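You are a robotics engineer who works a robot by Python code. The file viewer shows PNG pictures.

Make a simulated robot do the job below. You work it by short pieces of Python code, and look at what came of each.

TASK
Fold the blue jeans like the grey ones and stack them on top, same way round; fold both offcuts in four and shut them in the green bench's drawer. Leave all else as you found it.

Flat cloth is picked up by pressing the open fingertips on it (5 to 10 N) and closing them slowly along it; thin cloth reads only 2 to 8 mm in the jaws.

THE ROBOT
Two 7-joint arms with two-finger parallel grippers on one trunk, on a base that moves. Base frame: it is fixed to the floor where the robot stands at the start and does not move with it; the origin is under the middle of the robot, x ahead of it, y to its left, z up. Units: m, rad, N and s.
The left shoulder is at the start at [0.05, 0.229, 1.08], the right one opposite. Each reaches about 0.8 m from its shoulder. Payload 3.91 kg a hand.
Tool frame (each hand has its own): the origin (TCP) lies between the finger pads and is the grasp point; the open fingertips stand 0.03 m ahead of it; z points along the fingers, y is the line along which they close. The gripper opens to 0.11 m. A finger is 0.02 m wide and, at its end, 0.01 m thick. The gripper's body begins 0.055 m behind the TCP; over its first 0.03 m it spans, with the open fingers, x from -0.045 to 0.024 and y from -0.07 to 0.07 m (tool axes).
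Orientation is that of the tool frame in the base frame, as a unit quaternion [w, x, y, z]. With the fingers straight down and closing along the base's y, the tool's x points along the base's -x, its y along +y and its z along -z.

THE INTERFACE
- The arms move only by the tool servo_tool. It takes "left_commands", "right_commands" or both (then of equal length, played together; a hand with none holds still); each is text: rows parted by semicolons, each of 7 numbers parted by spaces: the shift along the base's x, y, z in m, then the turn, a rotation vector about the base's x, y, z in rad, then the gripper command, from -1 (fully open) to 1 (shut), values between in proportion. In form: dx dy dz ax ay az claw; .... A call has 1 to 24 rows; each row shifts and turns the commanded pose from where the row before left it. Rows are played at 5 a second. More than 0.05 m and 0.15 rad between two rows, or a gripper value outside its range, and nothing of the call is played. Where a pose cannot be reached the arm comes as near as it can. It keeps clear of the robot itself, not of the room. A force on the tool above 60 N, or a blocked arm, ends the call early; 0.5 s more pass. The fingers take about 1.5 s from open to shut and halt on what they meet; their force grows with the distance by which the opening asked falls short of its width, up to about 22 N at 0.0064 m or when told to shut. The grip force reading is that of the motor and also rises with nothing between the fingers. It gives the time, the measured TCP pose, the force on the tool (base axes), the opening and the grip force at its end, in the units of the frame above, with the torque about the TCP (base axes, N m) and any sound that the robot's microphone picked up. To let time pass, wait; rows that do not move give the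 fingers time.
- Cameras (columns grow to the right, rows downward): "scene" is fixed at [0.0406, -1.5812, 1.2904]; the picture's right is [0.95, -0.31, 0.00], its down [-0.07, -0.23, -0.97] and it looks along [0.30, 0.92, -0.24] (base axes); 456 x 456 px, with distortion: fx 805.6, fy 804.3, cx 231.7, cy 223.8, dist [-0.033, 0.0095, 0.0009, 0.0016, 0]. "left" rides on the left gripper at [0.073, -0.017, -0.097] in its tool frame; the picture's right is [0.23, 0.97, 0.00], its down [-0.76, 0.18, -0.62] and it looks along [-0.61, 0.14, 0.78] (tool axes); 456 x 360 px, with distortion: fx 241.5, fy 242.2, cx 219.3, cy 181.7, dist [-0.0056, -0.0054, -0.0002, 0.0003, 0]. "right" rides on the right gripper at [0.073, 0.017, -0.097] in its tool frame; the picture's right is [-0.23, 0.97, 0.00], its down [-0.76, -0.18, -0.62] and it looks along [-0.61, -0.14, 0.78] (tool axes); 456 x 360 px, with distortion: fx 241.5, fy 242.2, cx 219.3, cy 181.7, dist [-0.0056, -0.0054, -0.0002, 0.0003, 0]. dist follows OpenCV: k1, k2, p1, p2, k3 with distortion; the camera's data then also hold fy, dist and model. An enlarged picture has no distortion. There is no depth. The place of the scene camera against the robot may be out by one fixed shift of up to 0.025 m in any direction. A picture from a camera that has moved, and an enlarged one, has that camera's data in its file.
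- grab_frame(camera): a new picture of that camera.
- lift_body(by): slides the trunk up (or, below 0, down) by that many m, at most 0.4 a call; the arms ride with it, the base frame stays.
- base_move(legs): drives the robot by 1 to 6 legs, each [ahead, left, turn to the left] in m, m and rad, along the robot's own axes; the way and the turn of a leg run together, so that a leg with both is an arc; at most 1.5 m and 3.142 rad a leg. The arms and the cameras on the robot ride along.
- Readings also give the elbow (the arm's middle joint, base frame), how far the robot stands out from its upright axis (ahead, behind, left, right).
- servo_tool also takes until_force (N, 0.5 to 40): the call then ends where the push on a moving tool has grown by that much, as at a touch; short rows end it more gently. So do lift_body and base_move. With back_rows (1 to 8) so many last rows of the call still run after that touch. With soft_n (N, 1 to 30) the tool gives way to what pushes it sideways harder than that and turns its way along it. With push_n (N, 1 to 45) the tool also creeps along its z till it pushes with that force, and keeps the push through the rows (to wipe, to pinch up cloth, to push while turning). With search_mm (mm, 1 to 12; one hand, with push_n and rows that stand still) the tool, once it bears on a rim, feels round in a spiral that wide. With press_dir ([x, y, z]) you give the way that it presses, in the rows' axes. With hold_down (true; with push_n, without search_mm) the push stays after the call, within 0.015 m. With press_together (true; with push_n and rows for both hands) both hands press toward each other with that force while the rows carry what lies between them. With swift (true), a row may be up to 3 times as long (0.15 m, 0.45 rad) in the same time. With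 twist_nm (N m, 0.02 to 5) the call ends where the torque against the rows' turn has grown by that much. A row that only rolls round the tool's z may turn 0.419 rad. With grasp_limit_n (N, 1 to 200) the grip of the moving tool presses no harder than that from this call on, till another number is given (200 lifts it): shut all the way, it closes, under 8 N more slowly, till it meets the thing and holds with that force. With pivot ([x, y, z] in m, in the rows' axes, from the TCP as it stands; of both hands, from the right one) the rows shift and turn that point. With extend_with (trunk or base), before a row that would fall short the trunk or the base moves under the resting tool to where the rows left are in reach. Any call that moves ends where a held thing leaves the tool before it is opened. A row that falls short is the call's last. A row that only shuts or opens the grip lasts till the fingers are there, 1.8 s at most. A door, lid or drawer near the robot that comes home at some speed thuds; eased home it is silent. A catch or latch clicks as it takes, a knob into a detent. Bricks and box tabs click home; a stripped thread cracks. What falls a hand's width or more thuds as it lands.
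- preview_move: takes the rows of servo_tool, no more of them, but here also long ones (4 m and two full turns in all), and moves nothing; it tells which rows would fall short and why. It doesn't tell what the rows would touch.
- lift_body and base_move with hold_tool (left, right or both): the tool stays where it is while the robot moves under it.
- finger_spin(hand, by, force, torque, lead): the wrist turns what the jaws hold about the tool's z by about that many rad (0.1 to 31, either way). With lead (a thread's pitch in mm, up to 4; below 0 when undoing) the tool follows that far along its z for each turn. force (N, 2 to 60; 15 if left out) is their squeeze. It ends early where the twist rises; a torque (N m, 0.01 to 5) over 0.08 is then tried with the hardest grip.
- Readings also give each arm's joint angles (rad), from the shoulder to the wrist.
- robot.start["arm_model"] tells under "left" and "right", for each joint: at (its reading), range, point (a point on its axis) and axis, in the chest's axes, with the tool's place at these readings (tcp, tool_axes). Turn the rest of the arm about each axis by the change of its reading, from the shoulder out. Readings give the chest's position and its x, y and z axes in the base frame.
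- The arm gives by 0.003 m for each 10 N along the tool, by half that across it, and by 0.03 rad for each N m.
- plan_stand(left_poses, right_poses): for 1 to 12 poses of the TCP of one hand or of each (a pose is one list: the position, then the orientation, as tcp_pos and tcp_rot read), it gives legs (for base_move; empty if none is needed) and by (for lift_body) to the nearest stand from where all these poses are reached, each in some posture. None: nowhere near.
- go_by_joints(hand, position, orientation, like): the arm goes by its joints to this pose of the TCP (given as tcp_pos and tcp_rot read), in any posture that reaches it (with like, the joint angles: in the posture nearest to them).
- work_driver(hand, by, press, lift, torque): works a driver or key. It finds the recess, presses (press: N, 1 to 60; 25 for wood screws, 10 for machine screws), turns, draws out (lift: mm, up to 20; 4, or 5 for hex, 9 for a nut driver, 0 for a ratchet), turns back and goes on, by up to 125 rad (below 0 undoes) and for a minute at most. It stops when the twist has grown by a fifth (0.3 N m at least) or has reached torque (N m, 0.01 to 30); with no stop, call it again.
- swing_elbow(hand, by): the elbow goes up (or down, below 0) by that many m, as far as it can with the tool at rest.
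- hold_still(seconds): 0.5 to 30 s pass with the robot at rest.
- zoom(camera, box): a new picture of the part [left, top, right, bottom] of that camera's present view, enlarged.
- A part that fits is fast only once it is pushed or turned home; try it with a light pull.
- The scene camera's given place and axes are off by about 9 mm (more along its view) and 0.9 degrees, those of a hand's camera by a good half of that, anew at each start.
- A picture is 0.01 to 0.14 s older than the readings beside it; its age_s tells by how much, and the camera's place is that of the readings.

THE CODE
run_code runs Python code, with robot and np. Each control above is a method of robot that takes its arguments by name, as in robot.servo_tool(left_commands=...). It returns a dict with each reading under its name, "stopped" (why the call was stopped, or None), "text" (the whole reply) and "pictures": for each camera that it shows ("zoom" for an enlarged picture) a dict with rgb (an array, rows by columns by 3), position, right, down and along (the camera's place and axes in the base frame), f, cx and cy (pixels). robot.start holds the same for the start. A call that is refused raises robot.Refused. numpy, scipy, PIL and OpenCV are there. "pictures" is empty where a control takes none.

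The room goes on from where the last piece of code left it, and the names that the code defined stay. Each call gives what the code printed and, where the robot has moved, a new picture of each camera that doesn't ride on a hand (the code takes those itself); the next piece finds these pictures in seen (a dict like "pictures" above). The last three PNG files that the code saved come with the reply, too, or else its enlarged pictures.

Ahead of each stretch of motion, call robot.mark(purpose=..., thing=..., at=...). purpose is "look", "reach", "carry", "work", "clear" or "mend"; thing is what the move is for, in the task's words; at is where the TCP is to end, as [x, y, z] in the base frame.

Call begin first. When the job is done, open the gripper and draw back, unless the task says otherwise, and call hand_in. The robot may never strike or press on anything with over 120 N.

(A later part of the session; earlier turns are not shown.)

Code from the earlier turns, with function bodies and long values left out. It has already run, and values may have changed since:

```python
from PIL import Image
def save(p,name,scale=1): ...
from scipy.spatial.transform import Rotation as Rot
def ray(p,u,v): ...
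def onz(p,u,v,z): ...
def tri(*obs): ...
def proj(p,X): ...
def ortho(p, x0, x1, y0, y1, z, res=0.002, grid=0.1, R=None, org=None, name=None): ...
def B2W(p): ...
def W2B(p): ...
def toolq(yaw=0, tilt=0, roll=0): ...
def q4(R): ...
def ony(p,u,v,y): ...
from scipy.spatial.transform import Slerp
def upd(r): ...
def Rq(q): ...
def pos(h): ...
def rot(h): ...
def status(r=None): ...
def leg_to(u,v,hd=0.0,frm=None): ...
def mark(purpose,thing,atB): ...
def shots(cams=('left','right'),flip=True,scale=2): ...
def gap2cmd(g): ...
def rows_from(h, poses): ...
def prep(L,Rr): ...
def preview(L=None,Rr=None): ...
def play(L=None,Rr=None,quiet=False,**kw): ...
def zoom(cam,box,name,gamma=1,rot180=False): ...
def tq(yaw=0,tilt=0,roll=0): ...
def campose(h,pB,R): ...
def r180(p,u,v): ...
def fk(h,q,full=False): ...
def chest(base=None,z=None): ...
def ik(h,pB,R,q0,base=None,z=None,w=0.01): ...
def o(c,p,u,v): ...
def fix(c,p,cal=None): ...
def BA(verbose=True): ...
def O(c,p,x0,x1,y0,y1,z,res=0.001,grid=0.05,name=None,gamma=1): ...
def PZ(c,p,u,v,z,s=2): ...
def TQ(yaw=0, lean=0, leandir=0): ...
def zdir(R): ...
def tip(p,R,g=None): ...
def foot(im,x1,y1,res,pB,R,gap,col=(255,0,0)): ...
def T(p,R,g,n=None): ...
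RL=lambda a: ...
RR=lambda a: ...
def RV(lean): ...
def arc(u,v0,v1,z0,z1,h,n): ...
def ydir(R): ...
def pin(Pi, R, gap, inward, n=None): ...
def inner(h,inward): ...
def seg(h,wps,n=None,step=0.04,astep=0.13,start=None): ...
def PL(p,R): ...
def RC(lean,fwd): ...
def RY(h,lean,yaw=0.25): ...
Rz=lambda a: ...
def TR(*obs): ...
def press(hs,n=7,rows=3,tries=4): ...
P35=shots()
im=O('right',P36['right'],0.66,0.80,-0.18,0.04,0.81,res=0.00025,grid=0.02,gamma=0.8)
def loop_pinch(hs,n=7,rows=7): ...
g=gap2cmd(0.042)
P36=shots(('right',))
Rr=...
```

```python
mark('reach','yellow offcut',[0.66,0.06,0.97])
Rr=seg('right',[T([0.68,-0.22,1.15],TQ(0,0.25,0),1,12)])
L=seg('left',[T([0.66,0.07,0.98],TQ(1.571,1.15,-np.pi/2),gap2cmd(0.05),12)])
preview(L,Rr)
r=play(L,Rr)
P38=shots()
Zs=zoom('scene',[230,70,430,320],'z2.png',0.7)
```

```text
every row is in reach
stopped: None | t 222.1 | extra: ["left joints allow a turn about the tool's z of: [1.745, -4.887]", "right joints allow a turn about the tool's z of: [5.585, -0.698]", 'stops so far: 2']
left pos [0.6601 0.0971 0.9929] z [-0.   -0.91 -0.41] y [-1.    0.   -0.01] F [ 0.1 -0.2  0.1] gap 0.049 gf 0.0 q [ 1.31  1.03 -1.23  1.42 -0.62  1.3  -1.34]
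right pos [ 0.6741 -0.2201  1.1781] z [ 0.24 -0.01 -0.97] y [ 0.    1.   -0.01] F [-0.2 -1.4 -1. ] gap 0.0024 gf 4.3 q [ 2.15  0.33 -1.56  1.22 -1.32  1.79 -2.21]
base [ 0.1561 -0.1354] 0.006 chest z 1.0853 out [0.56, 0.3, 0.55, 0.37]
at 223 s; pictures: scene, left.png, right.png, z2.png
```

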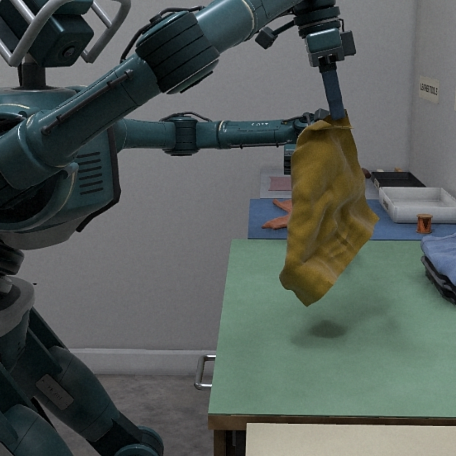

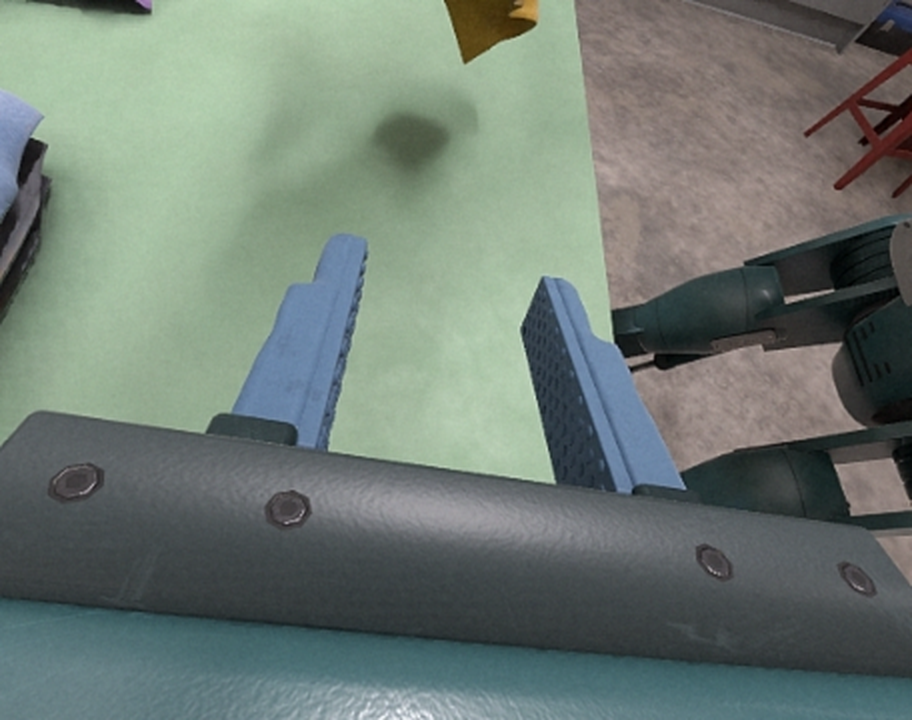

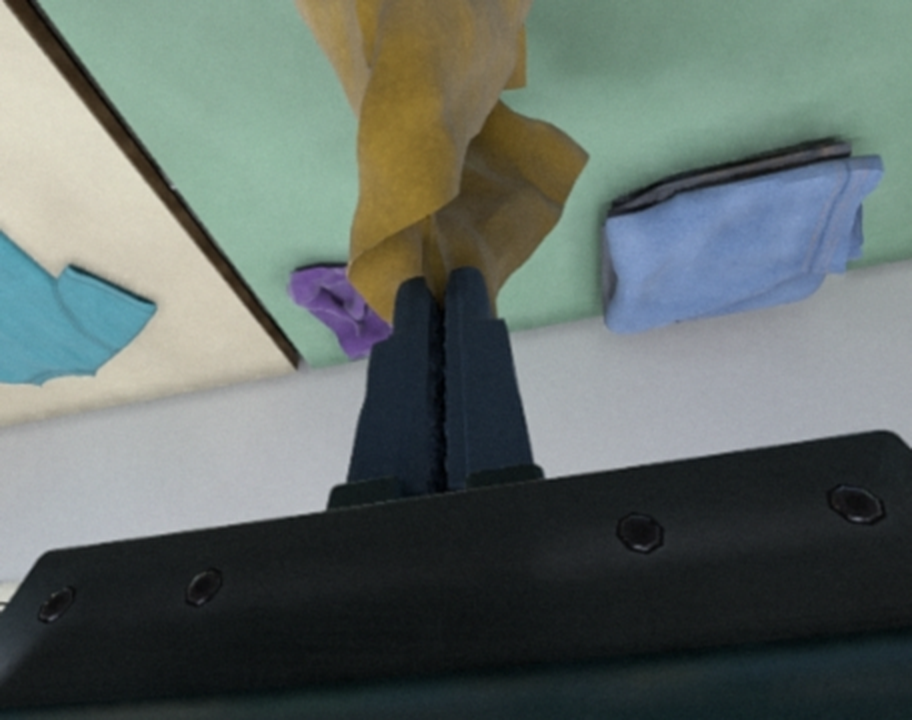

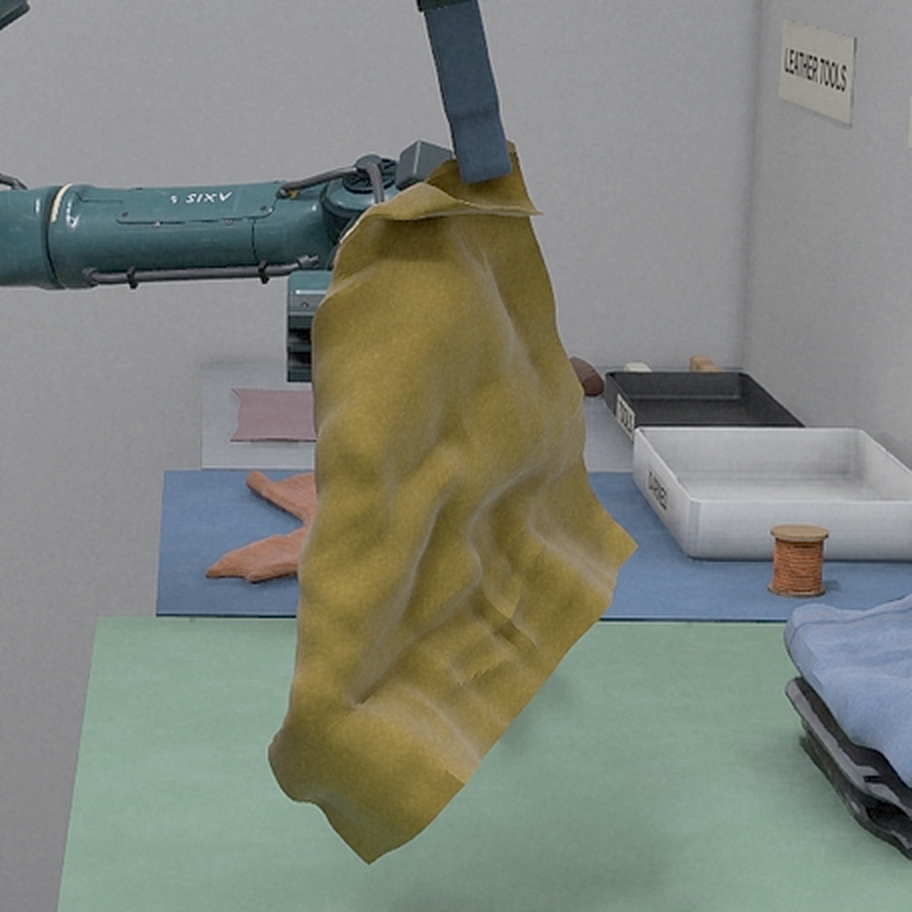

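```python
print('D',TR(('scene',Zs,637,545),('right',P38['right'],588,156)))
print('C',TR(('scene',Zs,368,863),('left',P38['left'],465,63)))
for z in(0.92,0.95,0.98,1.01): print('B?',PZ('right',P38['right'],526,87,z),'edge',PZ('right',P38['right'],532,5,z))
for lean in(1.3,1.45,1.57):
    R=TQ(1.571,lean,-np.pi/2);pB=tip([0.65,0.0,0.95],R);c=fix('left',campose('left',pB,R))
    print(lean,proj(c,[B2W(PZ('right',P38['right'],526,87,z)) for z in(0.92,0.95,0.98,1.01)])[0].round().tolist())
    preview(seg('left',[(pB,R,None)]),None)
```

```text
D (array([ 0.7592, -0.1376,  0.9742]), [0.0006, 0.0006])
C (array([ 0.6388, -0.249 ,  0.8547]), [0.0019, 0.0019])
B? [ 0.7334 -0.1659  0.92  ] edge [ 0.6887 -0.1589  0.92  ]
B? [ 0.7199 -0.1694  0.95  ] edge [ 0.6792 -0.163   0.95  ]
B? [ 0.7064 -0.1729  0.98  ] edge [ 0.6697 -0.1672  0.98  ]
B? [ 0.693  -0.1764  1.01  ] edge [ 0.6602 -0.1713  1.01  ]
1.3 [[147.0, 33.0], [161.0, 2.0], [178.0, -34.0], [198.0, -77.0]]
every row is in reach
1.45 [[146.0, 58.0], [160.0, 30.0], [176.0, -1.0], [195.0, -37.0]]
every row is in reach
1.57 [[145.0, 77.0], [159.0, 51.0], [175.0, 22.0], [192.0, -9.0]]
every row is in reach
at 225 s; pictures: scene
```

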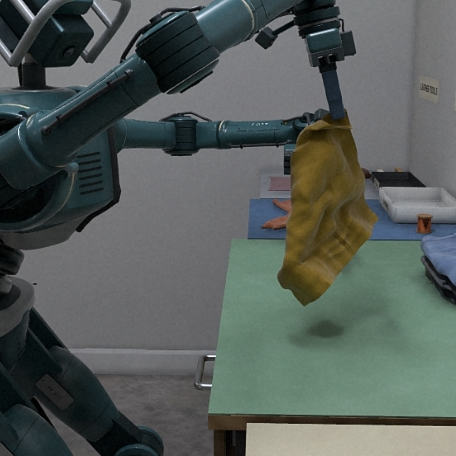

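```python
def LH(lean,yaw=0): return Rz(yaw)*TQ(1.571,lean,-np.pi/2)
Rr=seg('right',[T([0.66,-0.22,1.15],TQ(0.5,0.25,0),1,6)])
L=seg('left',[T([0.70,-0.02,0.985],LH(1.3,-0.15),gap2cmd(0.05),6)])
preview(L,Rr)
r=play(L,Rr)
robot.hold_still(seconds=0.8)
P39=shots()
Zs=zoom('scene',[230,70,430,320],'z2.png',0.7)
```

```text
every row is in reach
stopped: None | t 227.1 | extra: ["left joints allow a turn about the tool's z of: [1.745, -4.887]", "right joints allow a turn about the tool's z of: [5.934, -0.349]", 'stops so far: 2']
left pos [0.7036 0.0077 0.993 ] z [-0.15 -0.95 -0.26] y [-0.99  0.15  0.01] F [-0.1  0.1  0.2] gap 0.049 gf 0.1 q [ 1.31  0.69 -1.22  1.12 -0.55  1.38 -1.44]
right pos [ 0.6522 -0.2202  1.1796] z [ 0.25  0.01 -0.97] y [-0.46  0.88 -0.11] F [-0.  -1.1 -0.6] gap 0.0024 gf 4.8 q [ 2.13  0.37 -1.5   1.33 -1.32  1.82 -2.64]
base [ 0.1561 -0.1354] 0.006 chest z 1.086 out [0.62, 0.3, 0.48, 0.39]
at 228 s; pictures: scene, left.png, right.png, z2.png
```

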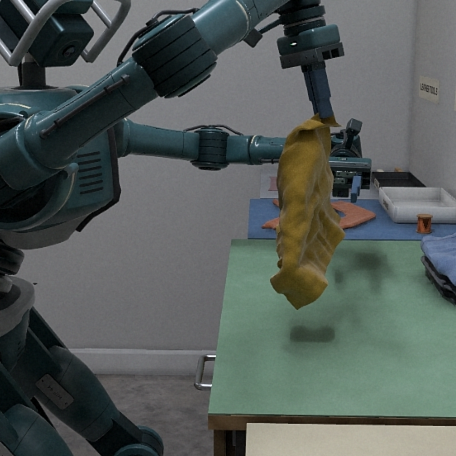

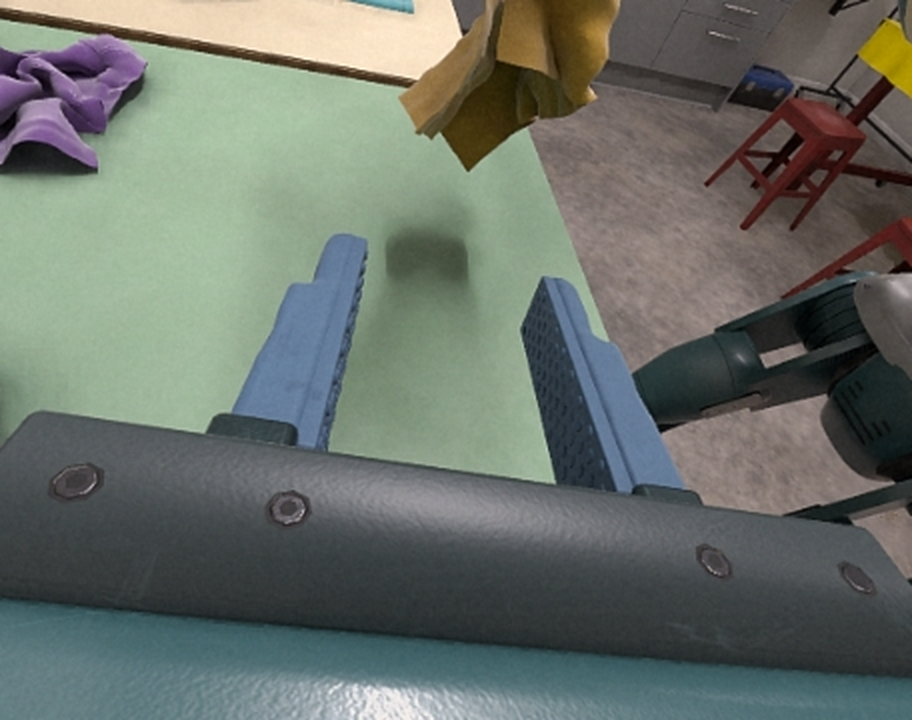

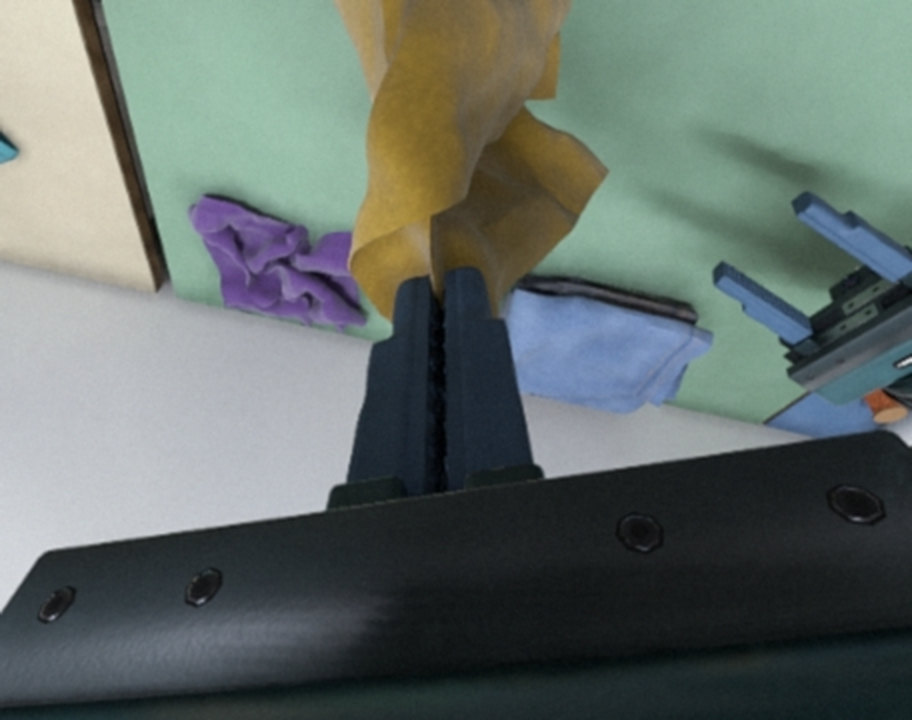

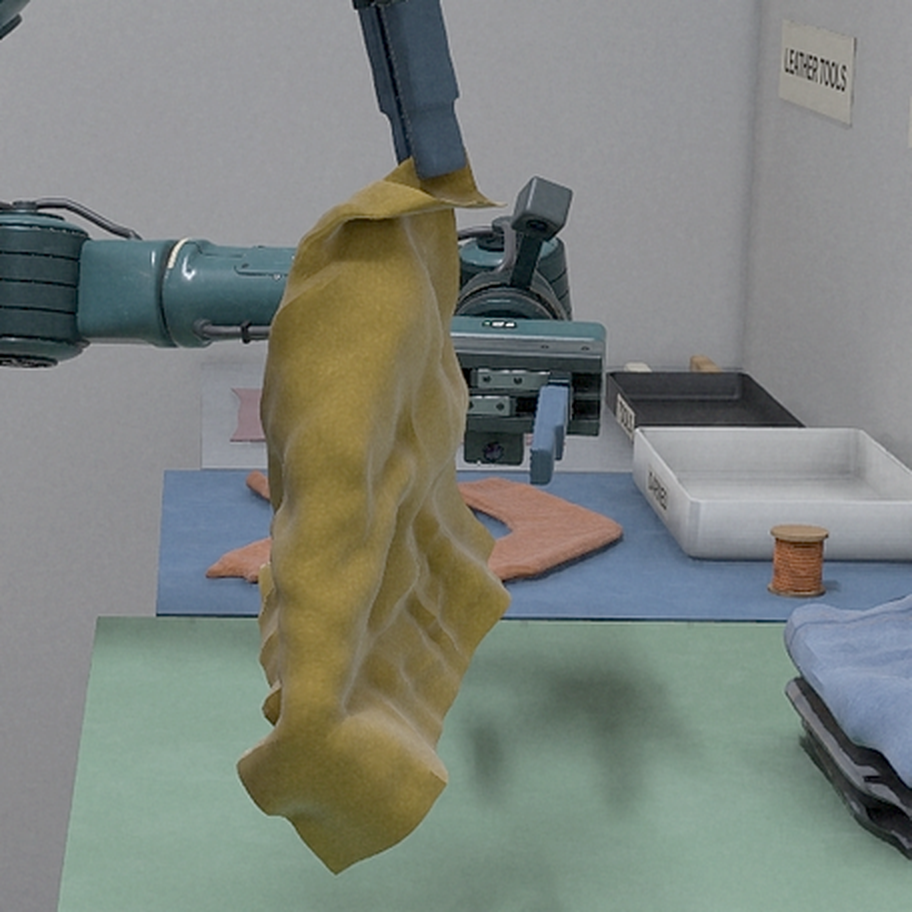

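```python
Zl=zoom('left',[185,0,320,100],'z0.png',0.6)
Zr2=zoom('right',[200,0,320,130],'z1.png',0.6)
for n,a,b in[('D?',(432,140),(608,172)),('D2?',(399,98),(608,172)),('B?',(556,80),(556,97)),('B2?',(597,97),(556,97)),('B3',(496,62),(556,97)),('B4',(520,68),(556,97))]:
    print(n,TR(('left',P39['left'],*a),('right',P39['right'],*b)))
print('side',TR(('left',P39['left'],399,98),('scene',Zs,510,598)))
print('C',TR(('left',P39['left'],468,170),('scene',Zs,336,874)))
```

```text
D? (array([ 0.694 , -0.1163,  0.9736]), [0.0022, 0.0022])
D2? (array([ 0.7006, -0.1214,  0.9818]), [0.0078, 0.0078])
B? (array([ 0.6439, -0.1652,  0.9918]), [0.0157, 0.0157])
B2? (array([ 0.6343, -0.1598,  0.9942]), [0.0262, 0.0262])
B3 (array([ 0.6594, -0.1699,  0.987 ]), [0.0011, 0.0011])
B4 (array([ 0.6531, -0.1685,  0.9892]), [0.0068, 0.0068])
side (array([ 0.7002, -0.1777,  0.9575]), [0.001, 0.001])
C (array([ 0.6226, -0.2782,  0.8593]), [0.0005, 0.0005])
at 228 s; pictures: z0.png, z1.png
```

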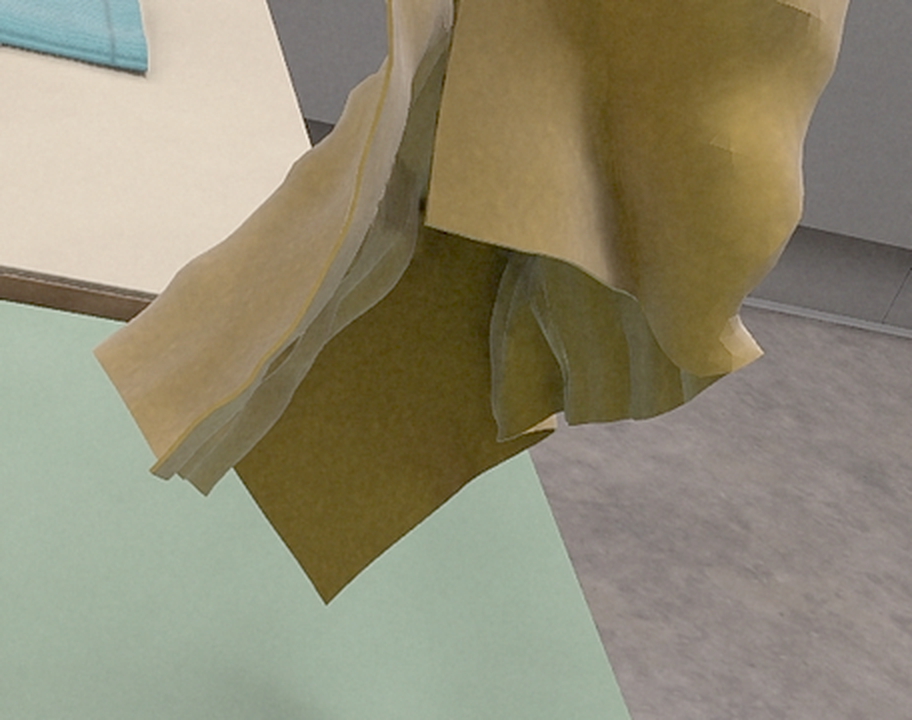

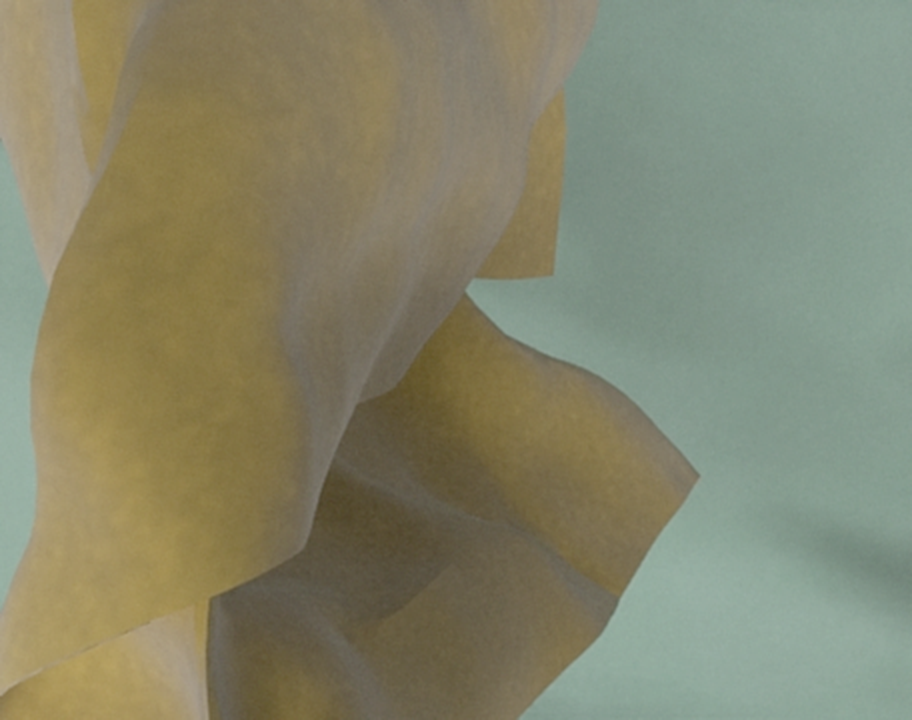

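```python
g=gap2cmd(0.04)
L=seg('left',[T([0.697,-0.09,0.985],LH(1.4,-0.1),g,3),T([0.691,-0.146,0.981],LH(1.4,-0.1),g,3)])
play(L,None,quiet=True)
P40=shots(('left',));save(P40['left'],'a.png',2)
r=play(seg('left',[(None,None,gap2cmd(0.014),2),(None,None,1,1),(None,None,1,2)]),None)
P40=shots()
```

```text
stopped: None | t 231.6 | extra: ["left joints allow a turn about the tool's z of: [1.745, -5.061]", 'stops so far: 2']
left pos [ 0.6947 -0.1163  0.986 ] z [-0.09 -0.98 -0.17] y [-1.    0.1  -0.01] F [ 0.1  0.3 -0.1] gap 0.0018 gf 21.5 q [ 1.24  0.53 -1.21  1.28 -0.58  1.03 -1.36]
right pos [ 0.6523 -0.2207  1.1795] z [ 0.25  0.01 -0.97] y [-0.46  0.88 -0.11] F [-0.5 -1.2 -1. ] gap 0.0024 gf 4.8 q [ 2.14  0.37 -1.5   1.31 -1.32  1.82 -2.64]
base [ 0.1561 -0.1354] 0.006 chest z 1.0805 out [0.6, 0.3, 0.44, 0.39]
at 232 s; pictures: scene, a.png, left.png, right.png
```

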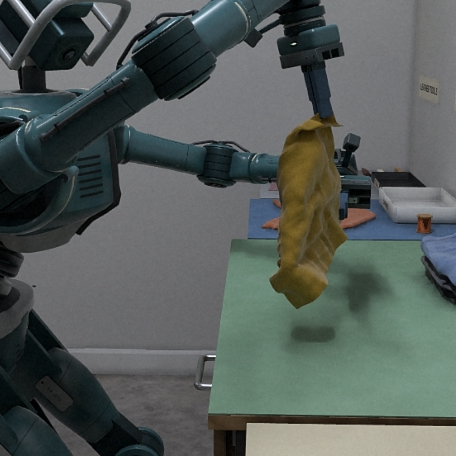

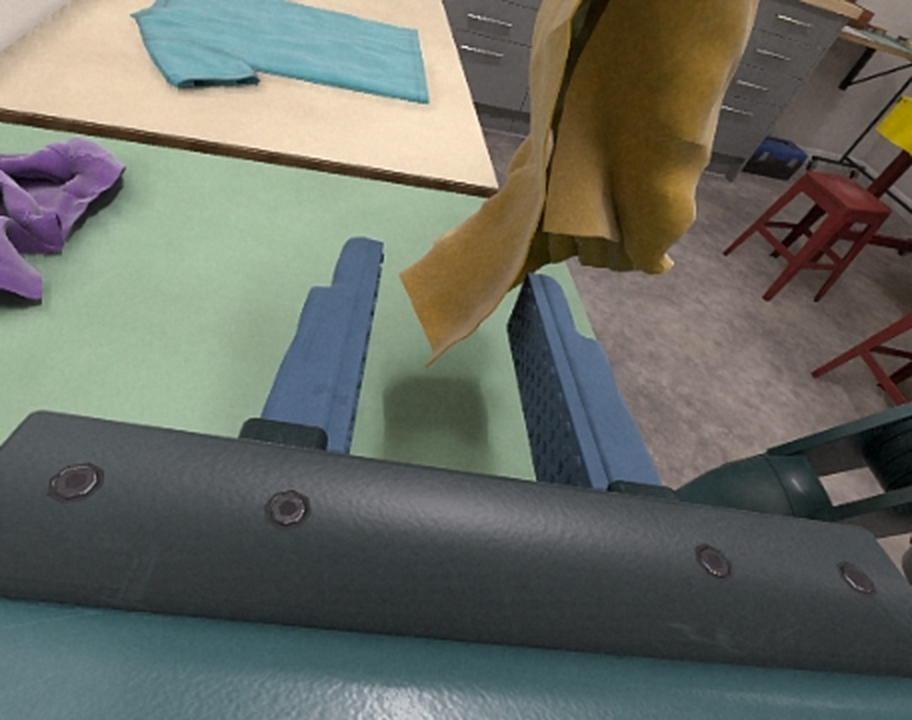

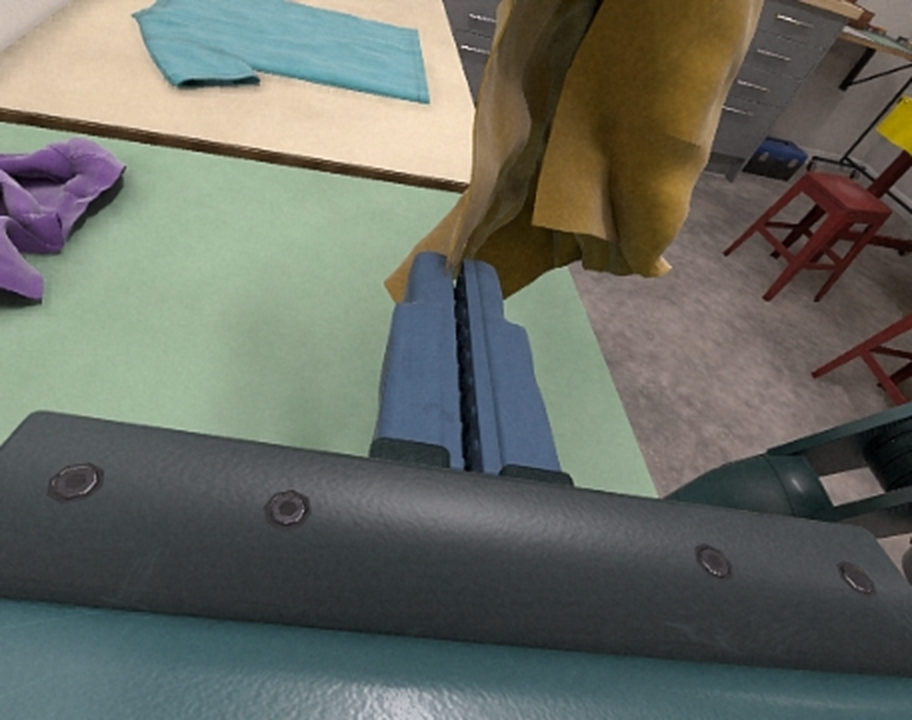

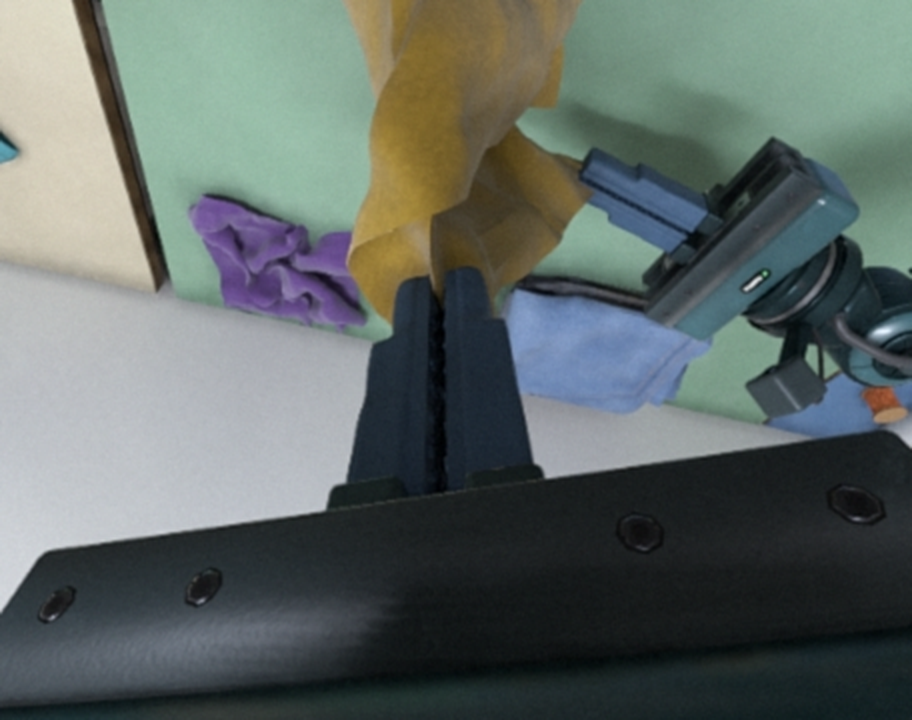

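```python
mark('work','yellow offcut',[0.66,0.0,1.14])
def tp(h): return pos(h)+0.03*zdir(rot(h))
def FW(a): return Rot.from_rotvec(B2W([0,-1,0])*a)
a0=tp('right');d0=tp('left')-a0;print(np.linalg.norm(d0))
RL0,RR0=rot('left'),rot('right');RL1=FW(0.15)*LH(0.5);RR1=FW(0.15)*RV(0.15)
n=10;L=[];Rr=[]
for i in range(1,n+1):
    t=i/n;d=d0/np.linalg.norm(d0)*(1-t)+np.array([0,1,0])*t;d=d/np.linalg.norm(d)*(0.187+0.008*t)
    a=a0*(1-t)+np.array([0.66,-0.19,1.12])*t
    Rl=Slerp([0,1],Rot.concatenate([RL0,RL1]))(t);Rr_=Slerp([0,1],Rot.concatenate([RR0,RR1]))(t)
    L.append((tip(a+d,Rl),Rl,1));Rr.append((tip(a,Rr_),Rr_,1))
preview(L,Rr)
r=play(L,Rr)
P41=shots()
Zs=zoom('scene',[230,70,430,320],'z2.png',0.7)
```

```text
0.18810363915262415
every row is in reach
stopped: None | t 234.1 | extra: ["left joints allow a turn about the tool's z of: [2.269, -4.189]", "right joints allow a turn about the tool's z of: [5.585, -0.873]", 'stops so far: 2']
left pos [0.6556 0.019  1.1457] z [ 0.13 -0.48 -0.87] y [-0.99 -0.   -0.14] F [-0.2 -2.3 -0.2] gap 0.0018 gf 22.0 q [ 2.01  0.71 -1.47  1.42 -1.02  1.54 -0.78]
right pos [ 0.655  -0.1939  1.1495] z [ 0.15  0.14 -0.98] y [-0.03  0.99  0.14] F [-0.3  1.5 -0.5] gap 0.0024 gf 4.7 q [ 2.07  0.36 -1.49  1.28 -1.22  1.73 -2.14]
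base [ 0.1561 -0.1354] 0.006 chest z 1.0768 out [0.55, 0.3, 0.48, 0.38]
at 235 s; pictures: scene, left.png, right.png, z2.png
```

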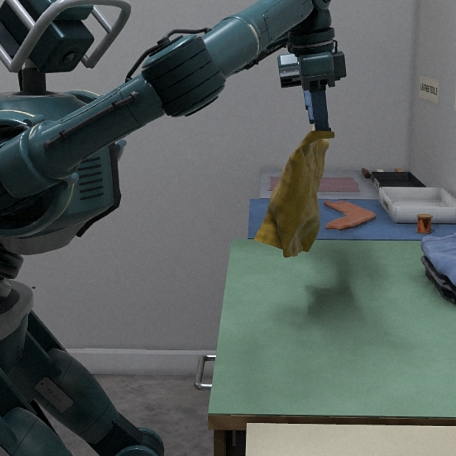

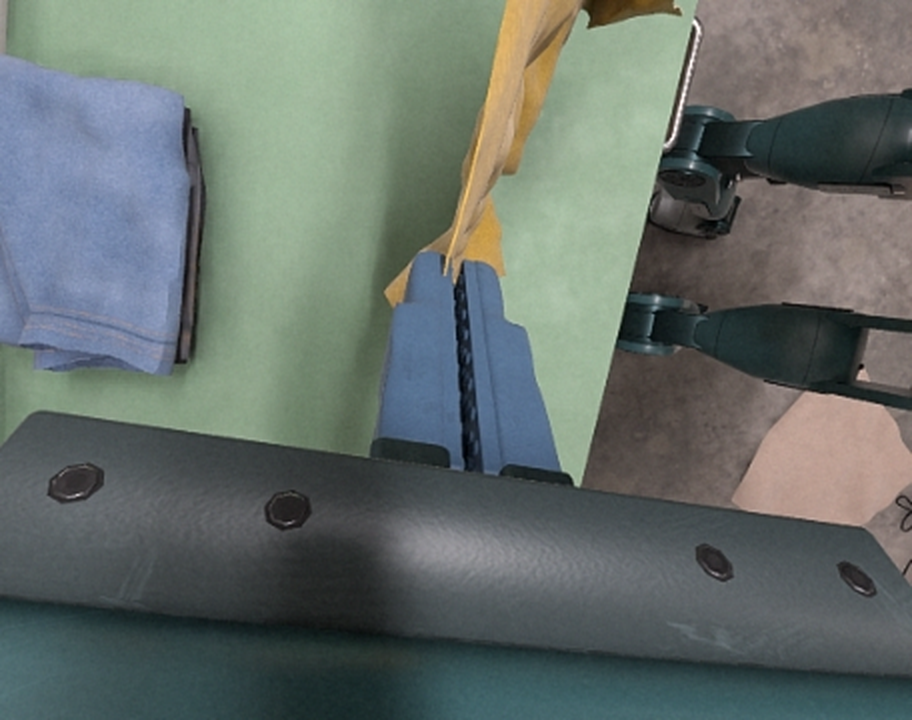

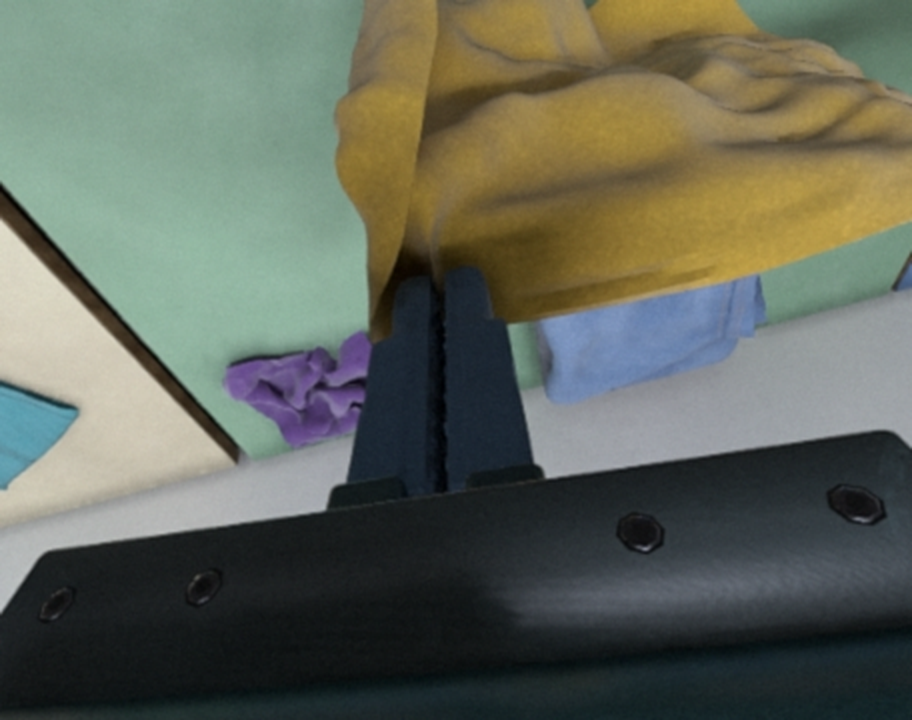

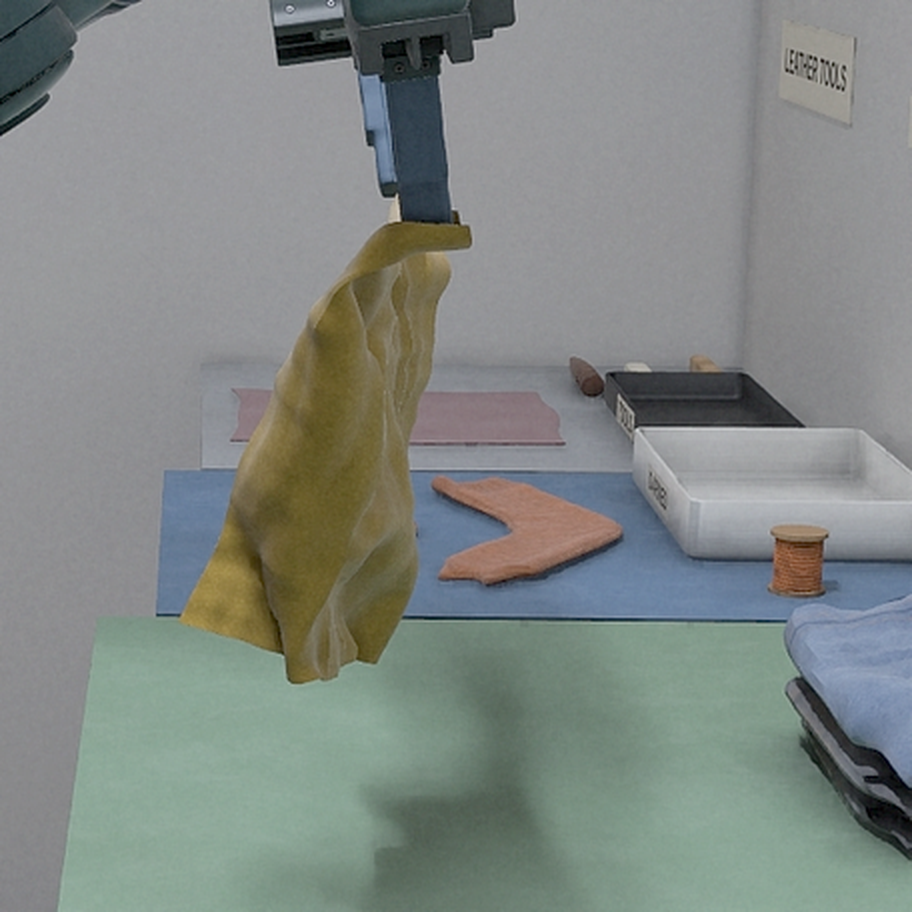

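```python
def two(ps,n,vl=0.004,vr=-0.19):
    L=[];Rr=[]
    for (u,z,f),k in zip(ps,n):
        L.append(T([u,vl,z],FW(f)*LH(0.45),1,k));Rr.append(T([u,vr,z],FW(f)*RV(0.15),1,k))
    return seg('left',L),seg('right',Rr)
L,Rr=two([(0.60,1.04,0.05),(0.64,0.98,-0.1),(0.72,0.88,-0.25),(0.77,0.822,-0.3)],[3,3,5,4],vl=0.002)
pv=preview(L,Rr)
```

```text
left hand would fall short: row 14, 15 (row 14: the arm is stretched; short by 0.003 m and 0.0 rad; no clear posture reaches the last pose from here; it does with the base 0.1 m ahead and 0.0 to the left; it does with the tool turned by [-0.105, -0.471, 0.227] rad about the base axes; with extend_with the robot looks for a place from which the rows are in reach)
right hand would fall short: row 14, 15 (row 14: the arm is stretched; short by 0.021 m and 0.017 rad; no clear posture reaches the last pose from here; it does with the base 0.1 m ahead and 0.0 to the left; it does with the tool turned by [0.192, -0.454, -0.157] rad about the base axes; with extend_with the robot looks for a place from which the rows are in reach)
at 236 s; pictures: scene
```

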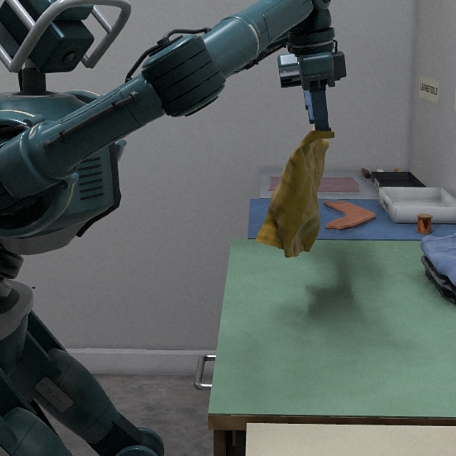

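```python
L,Rr=two([(0.60,1.04,0.05),(0.635,0.98,0.0),(0.71,0.88,-0.1),(0.76,0.825,-0.05)],[3,3,5,4],vl=0.002)
pv=preview(L,Rr)
r=play(L,Rr)
P42=shots()
Zs=zoom('scene',[210,215,390,345],'z2.png',0.7)
```

```text
every row is in reach
stopped: None | t 239.1 | extra: ["left joints allow a turn about the tool's z of: [1.745, -4.363]", "right joints allow a turn about the tool's z of: [5.585, -0.349]", 'stops so far: 2']
left pos [0.7616 0.0156 0.8521] z [-0.05 -0.44 -0.9 ] y [-1.    0.01  0.05] F [-0.6 -0.7  0.5] gap 0.0018 gf 22.3 q [ 1.5   0.42 -1.63  0.87 -1.12  1.32 -1.21]
right pos [ 0.7616 -0.1951  0.8544] z [-0.05  0.15 -0.99] y [0.01 0.99 0.15] F [-0.8  0.7 -0.2] gap 0.0024 gf 4.1 q [ 1.54  0.14 -1.66  0.76 -1.37  1.43 -2.53]
base [ 0.1561 -0.1354] 0.006 chest z 1.0791 out [0.67, 0.3, 0.4, 0.32]
at 239 s; pictures: scene, left.png, right.png, z2.png
```

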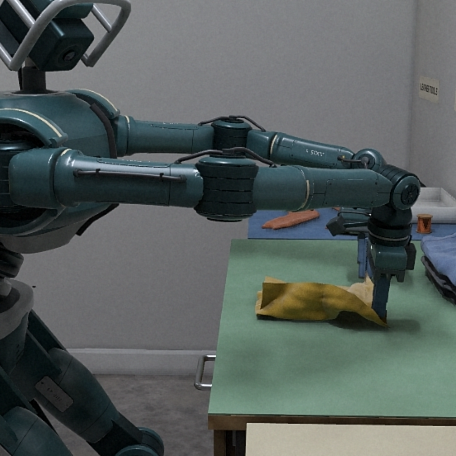

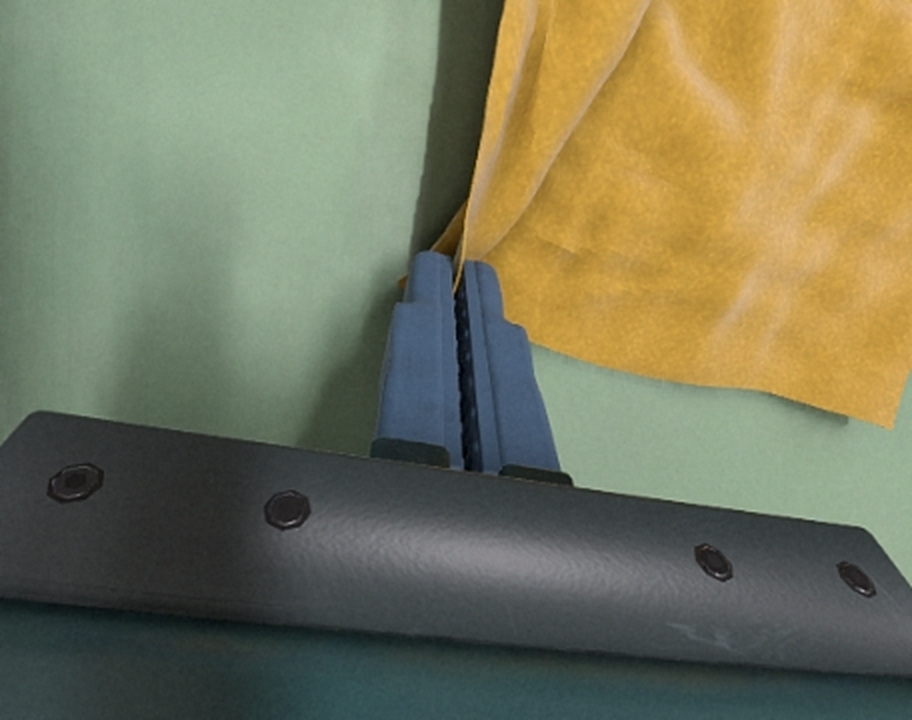

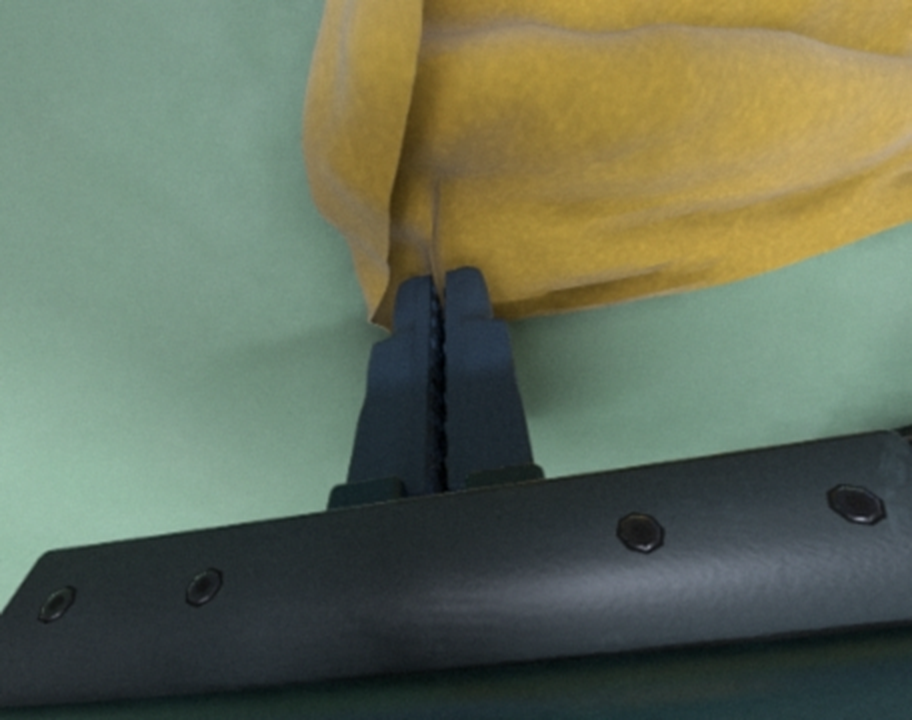

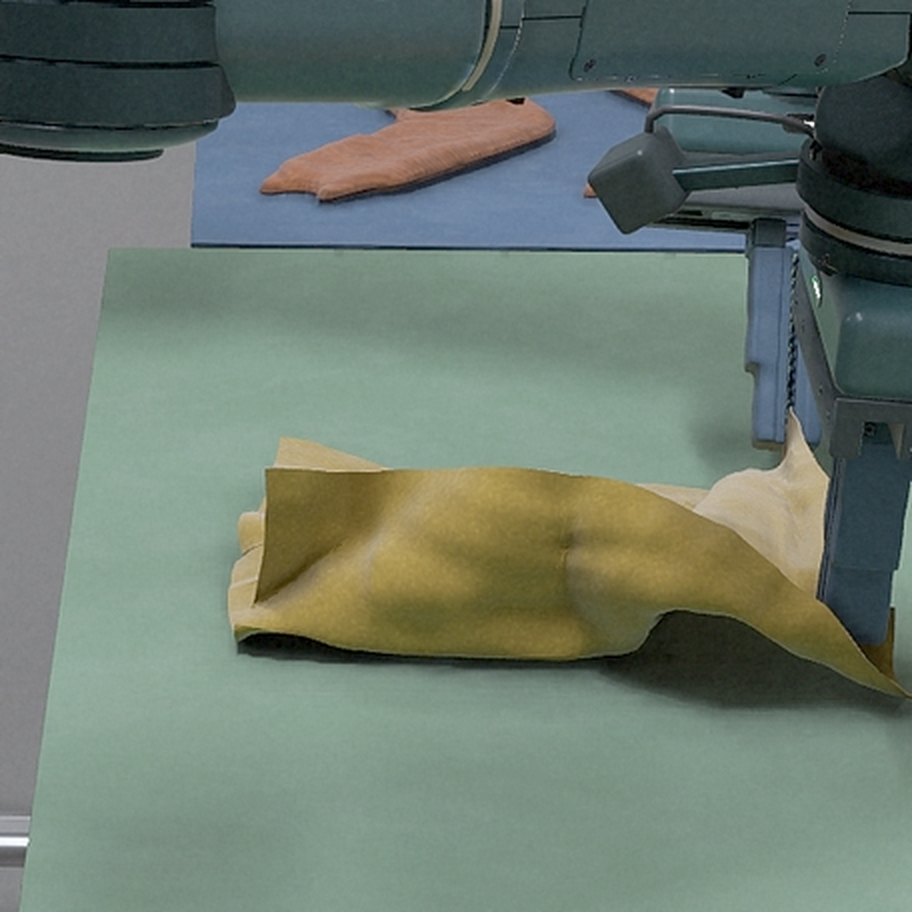

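```python
mark('reach','yellow offcut',[0.64,-0.17,0.95])
g=gap2cmd(0.02)
Rr=seg('right',[(pos('right')+[0,0.005,0],None,g,2),(pos('right')+[0,0.005,0.07],None,g,3),T([0.635,-0.17,0.94],TQ(0),gap2cmd(0.06),4)])
r=play(None,Rr)
P43=shots()
Zs=zoom('scene',[230,235,400,345],'z2.png',0.7)
```

```text
stopped: None | t 241.5 | extra: ["right joints allow a turn about the tool's z of: [5.411, -1.047]", 'stops so far: 2']
left pos [0.7616 0.0157 0.852 ] z [-0.05 -0.44 -0.9 ] y [-1.    0.01  0.05] F [-0.1 -0.5  0.3] gap 0.0018 gf 21.6 q [ 1.5   0.42 -1.63  0.87 -1.12  1.32 -1.21]
right pos [ 0.6348 -0.1702  0.9703] z [ 0.01 -0.   -1.  ] y [ 0.01  1.   -0.  ] F [-0.3 -0.2 -0.2] gap 0.0602 gf 0.1 q [ 1.83  0.32 -1.66  1.5  -1.34  1.58 -1.96]
base [ 0.1561 -0.1354] 0.006 chest z 1.0797 out [0.67, 0.3, 0.4, 0.37]
at 241 s; pictures: scene, left.png, right.png, z2.png
```

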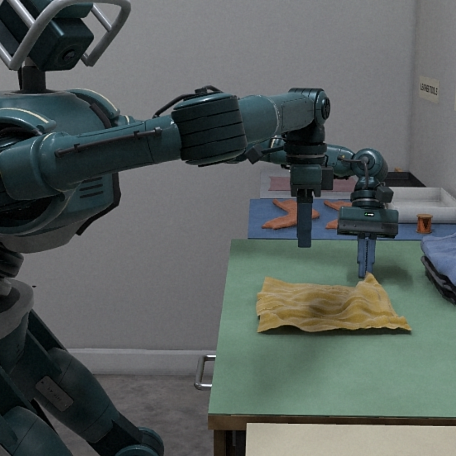

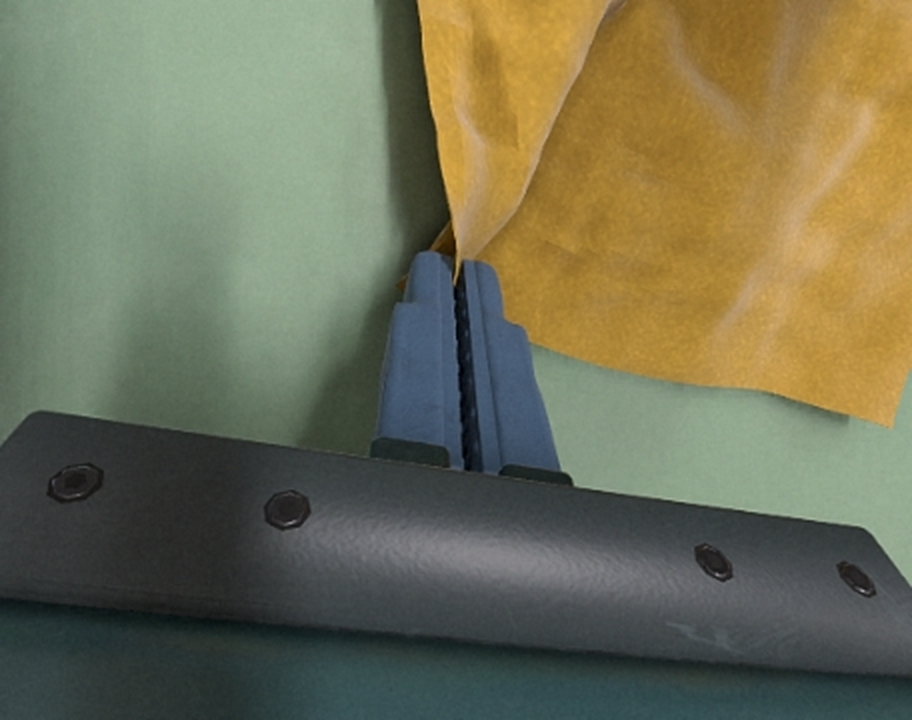

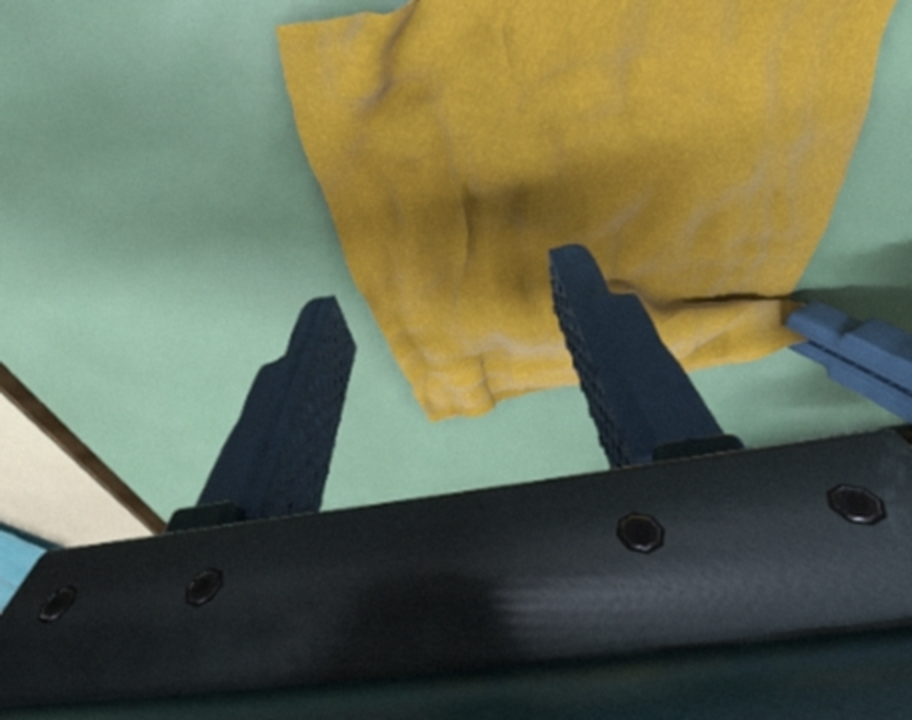

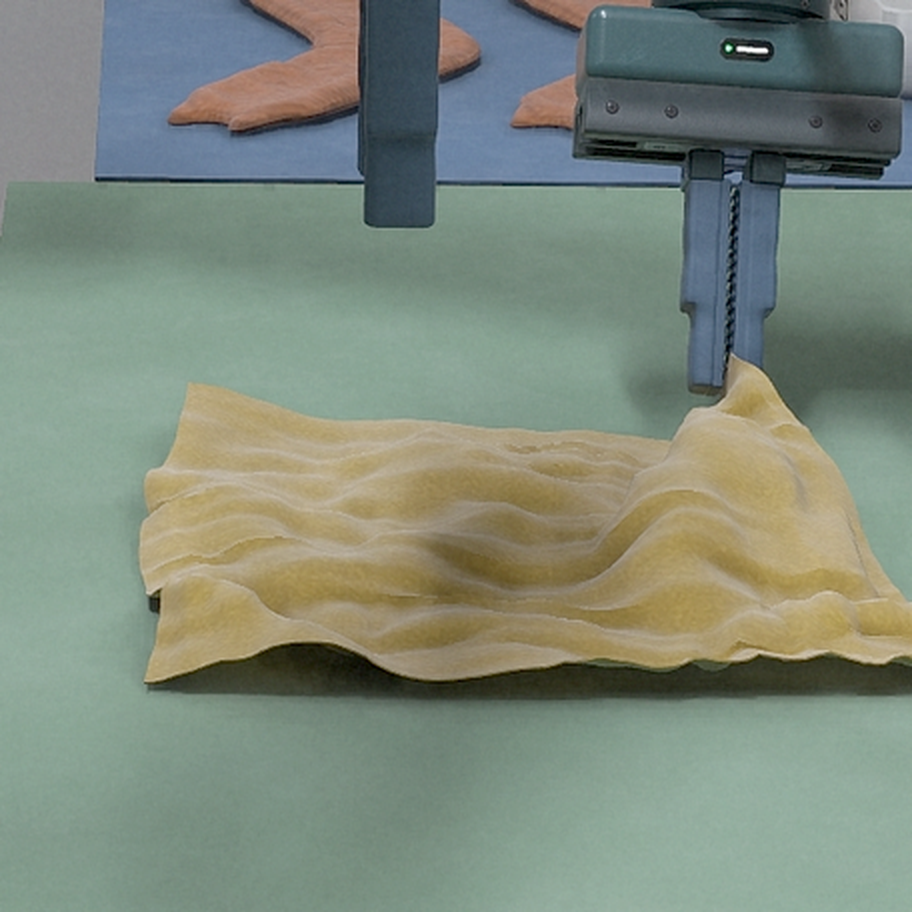

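```python
O('right',P43['right'],0.5,0.85,-0.3,0.1,0.81,res=0.0005,name='o1.png',gamma=0.9)
print('B',TR(('right',P43['right'],278,27),('scene',Zs,146,684)))
print('A',PZ('right',P43['right'],433,421,0.81))
print('C',TR(('left',P43['left'],893,428),('scene',Zs,189,384)))
```

```text
B (array([ 0.5628, -0.2321,  0.8022]), [0.002, 0.002])
A [ 0.8173 -0.2199  0.81  ]
C (array([0.5698, 0.0263, 0.8188]), [0.0004, 0.0004])
at 241 s; pictures: o1.png
```

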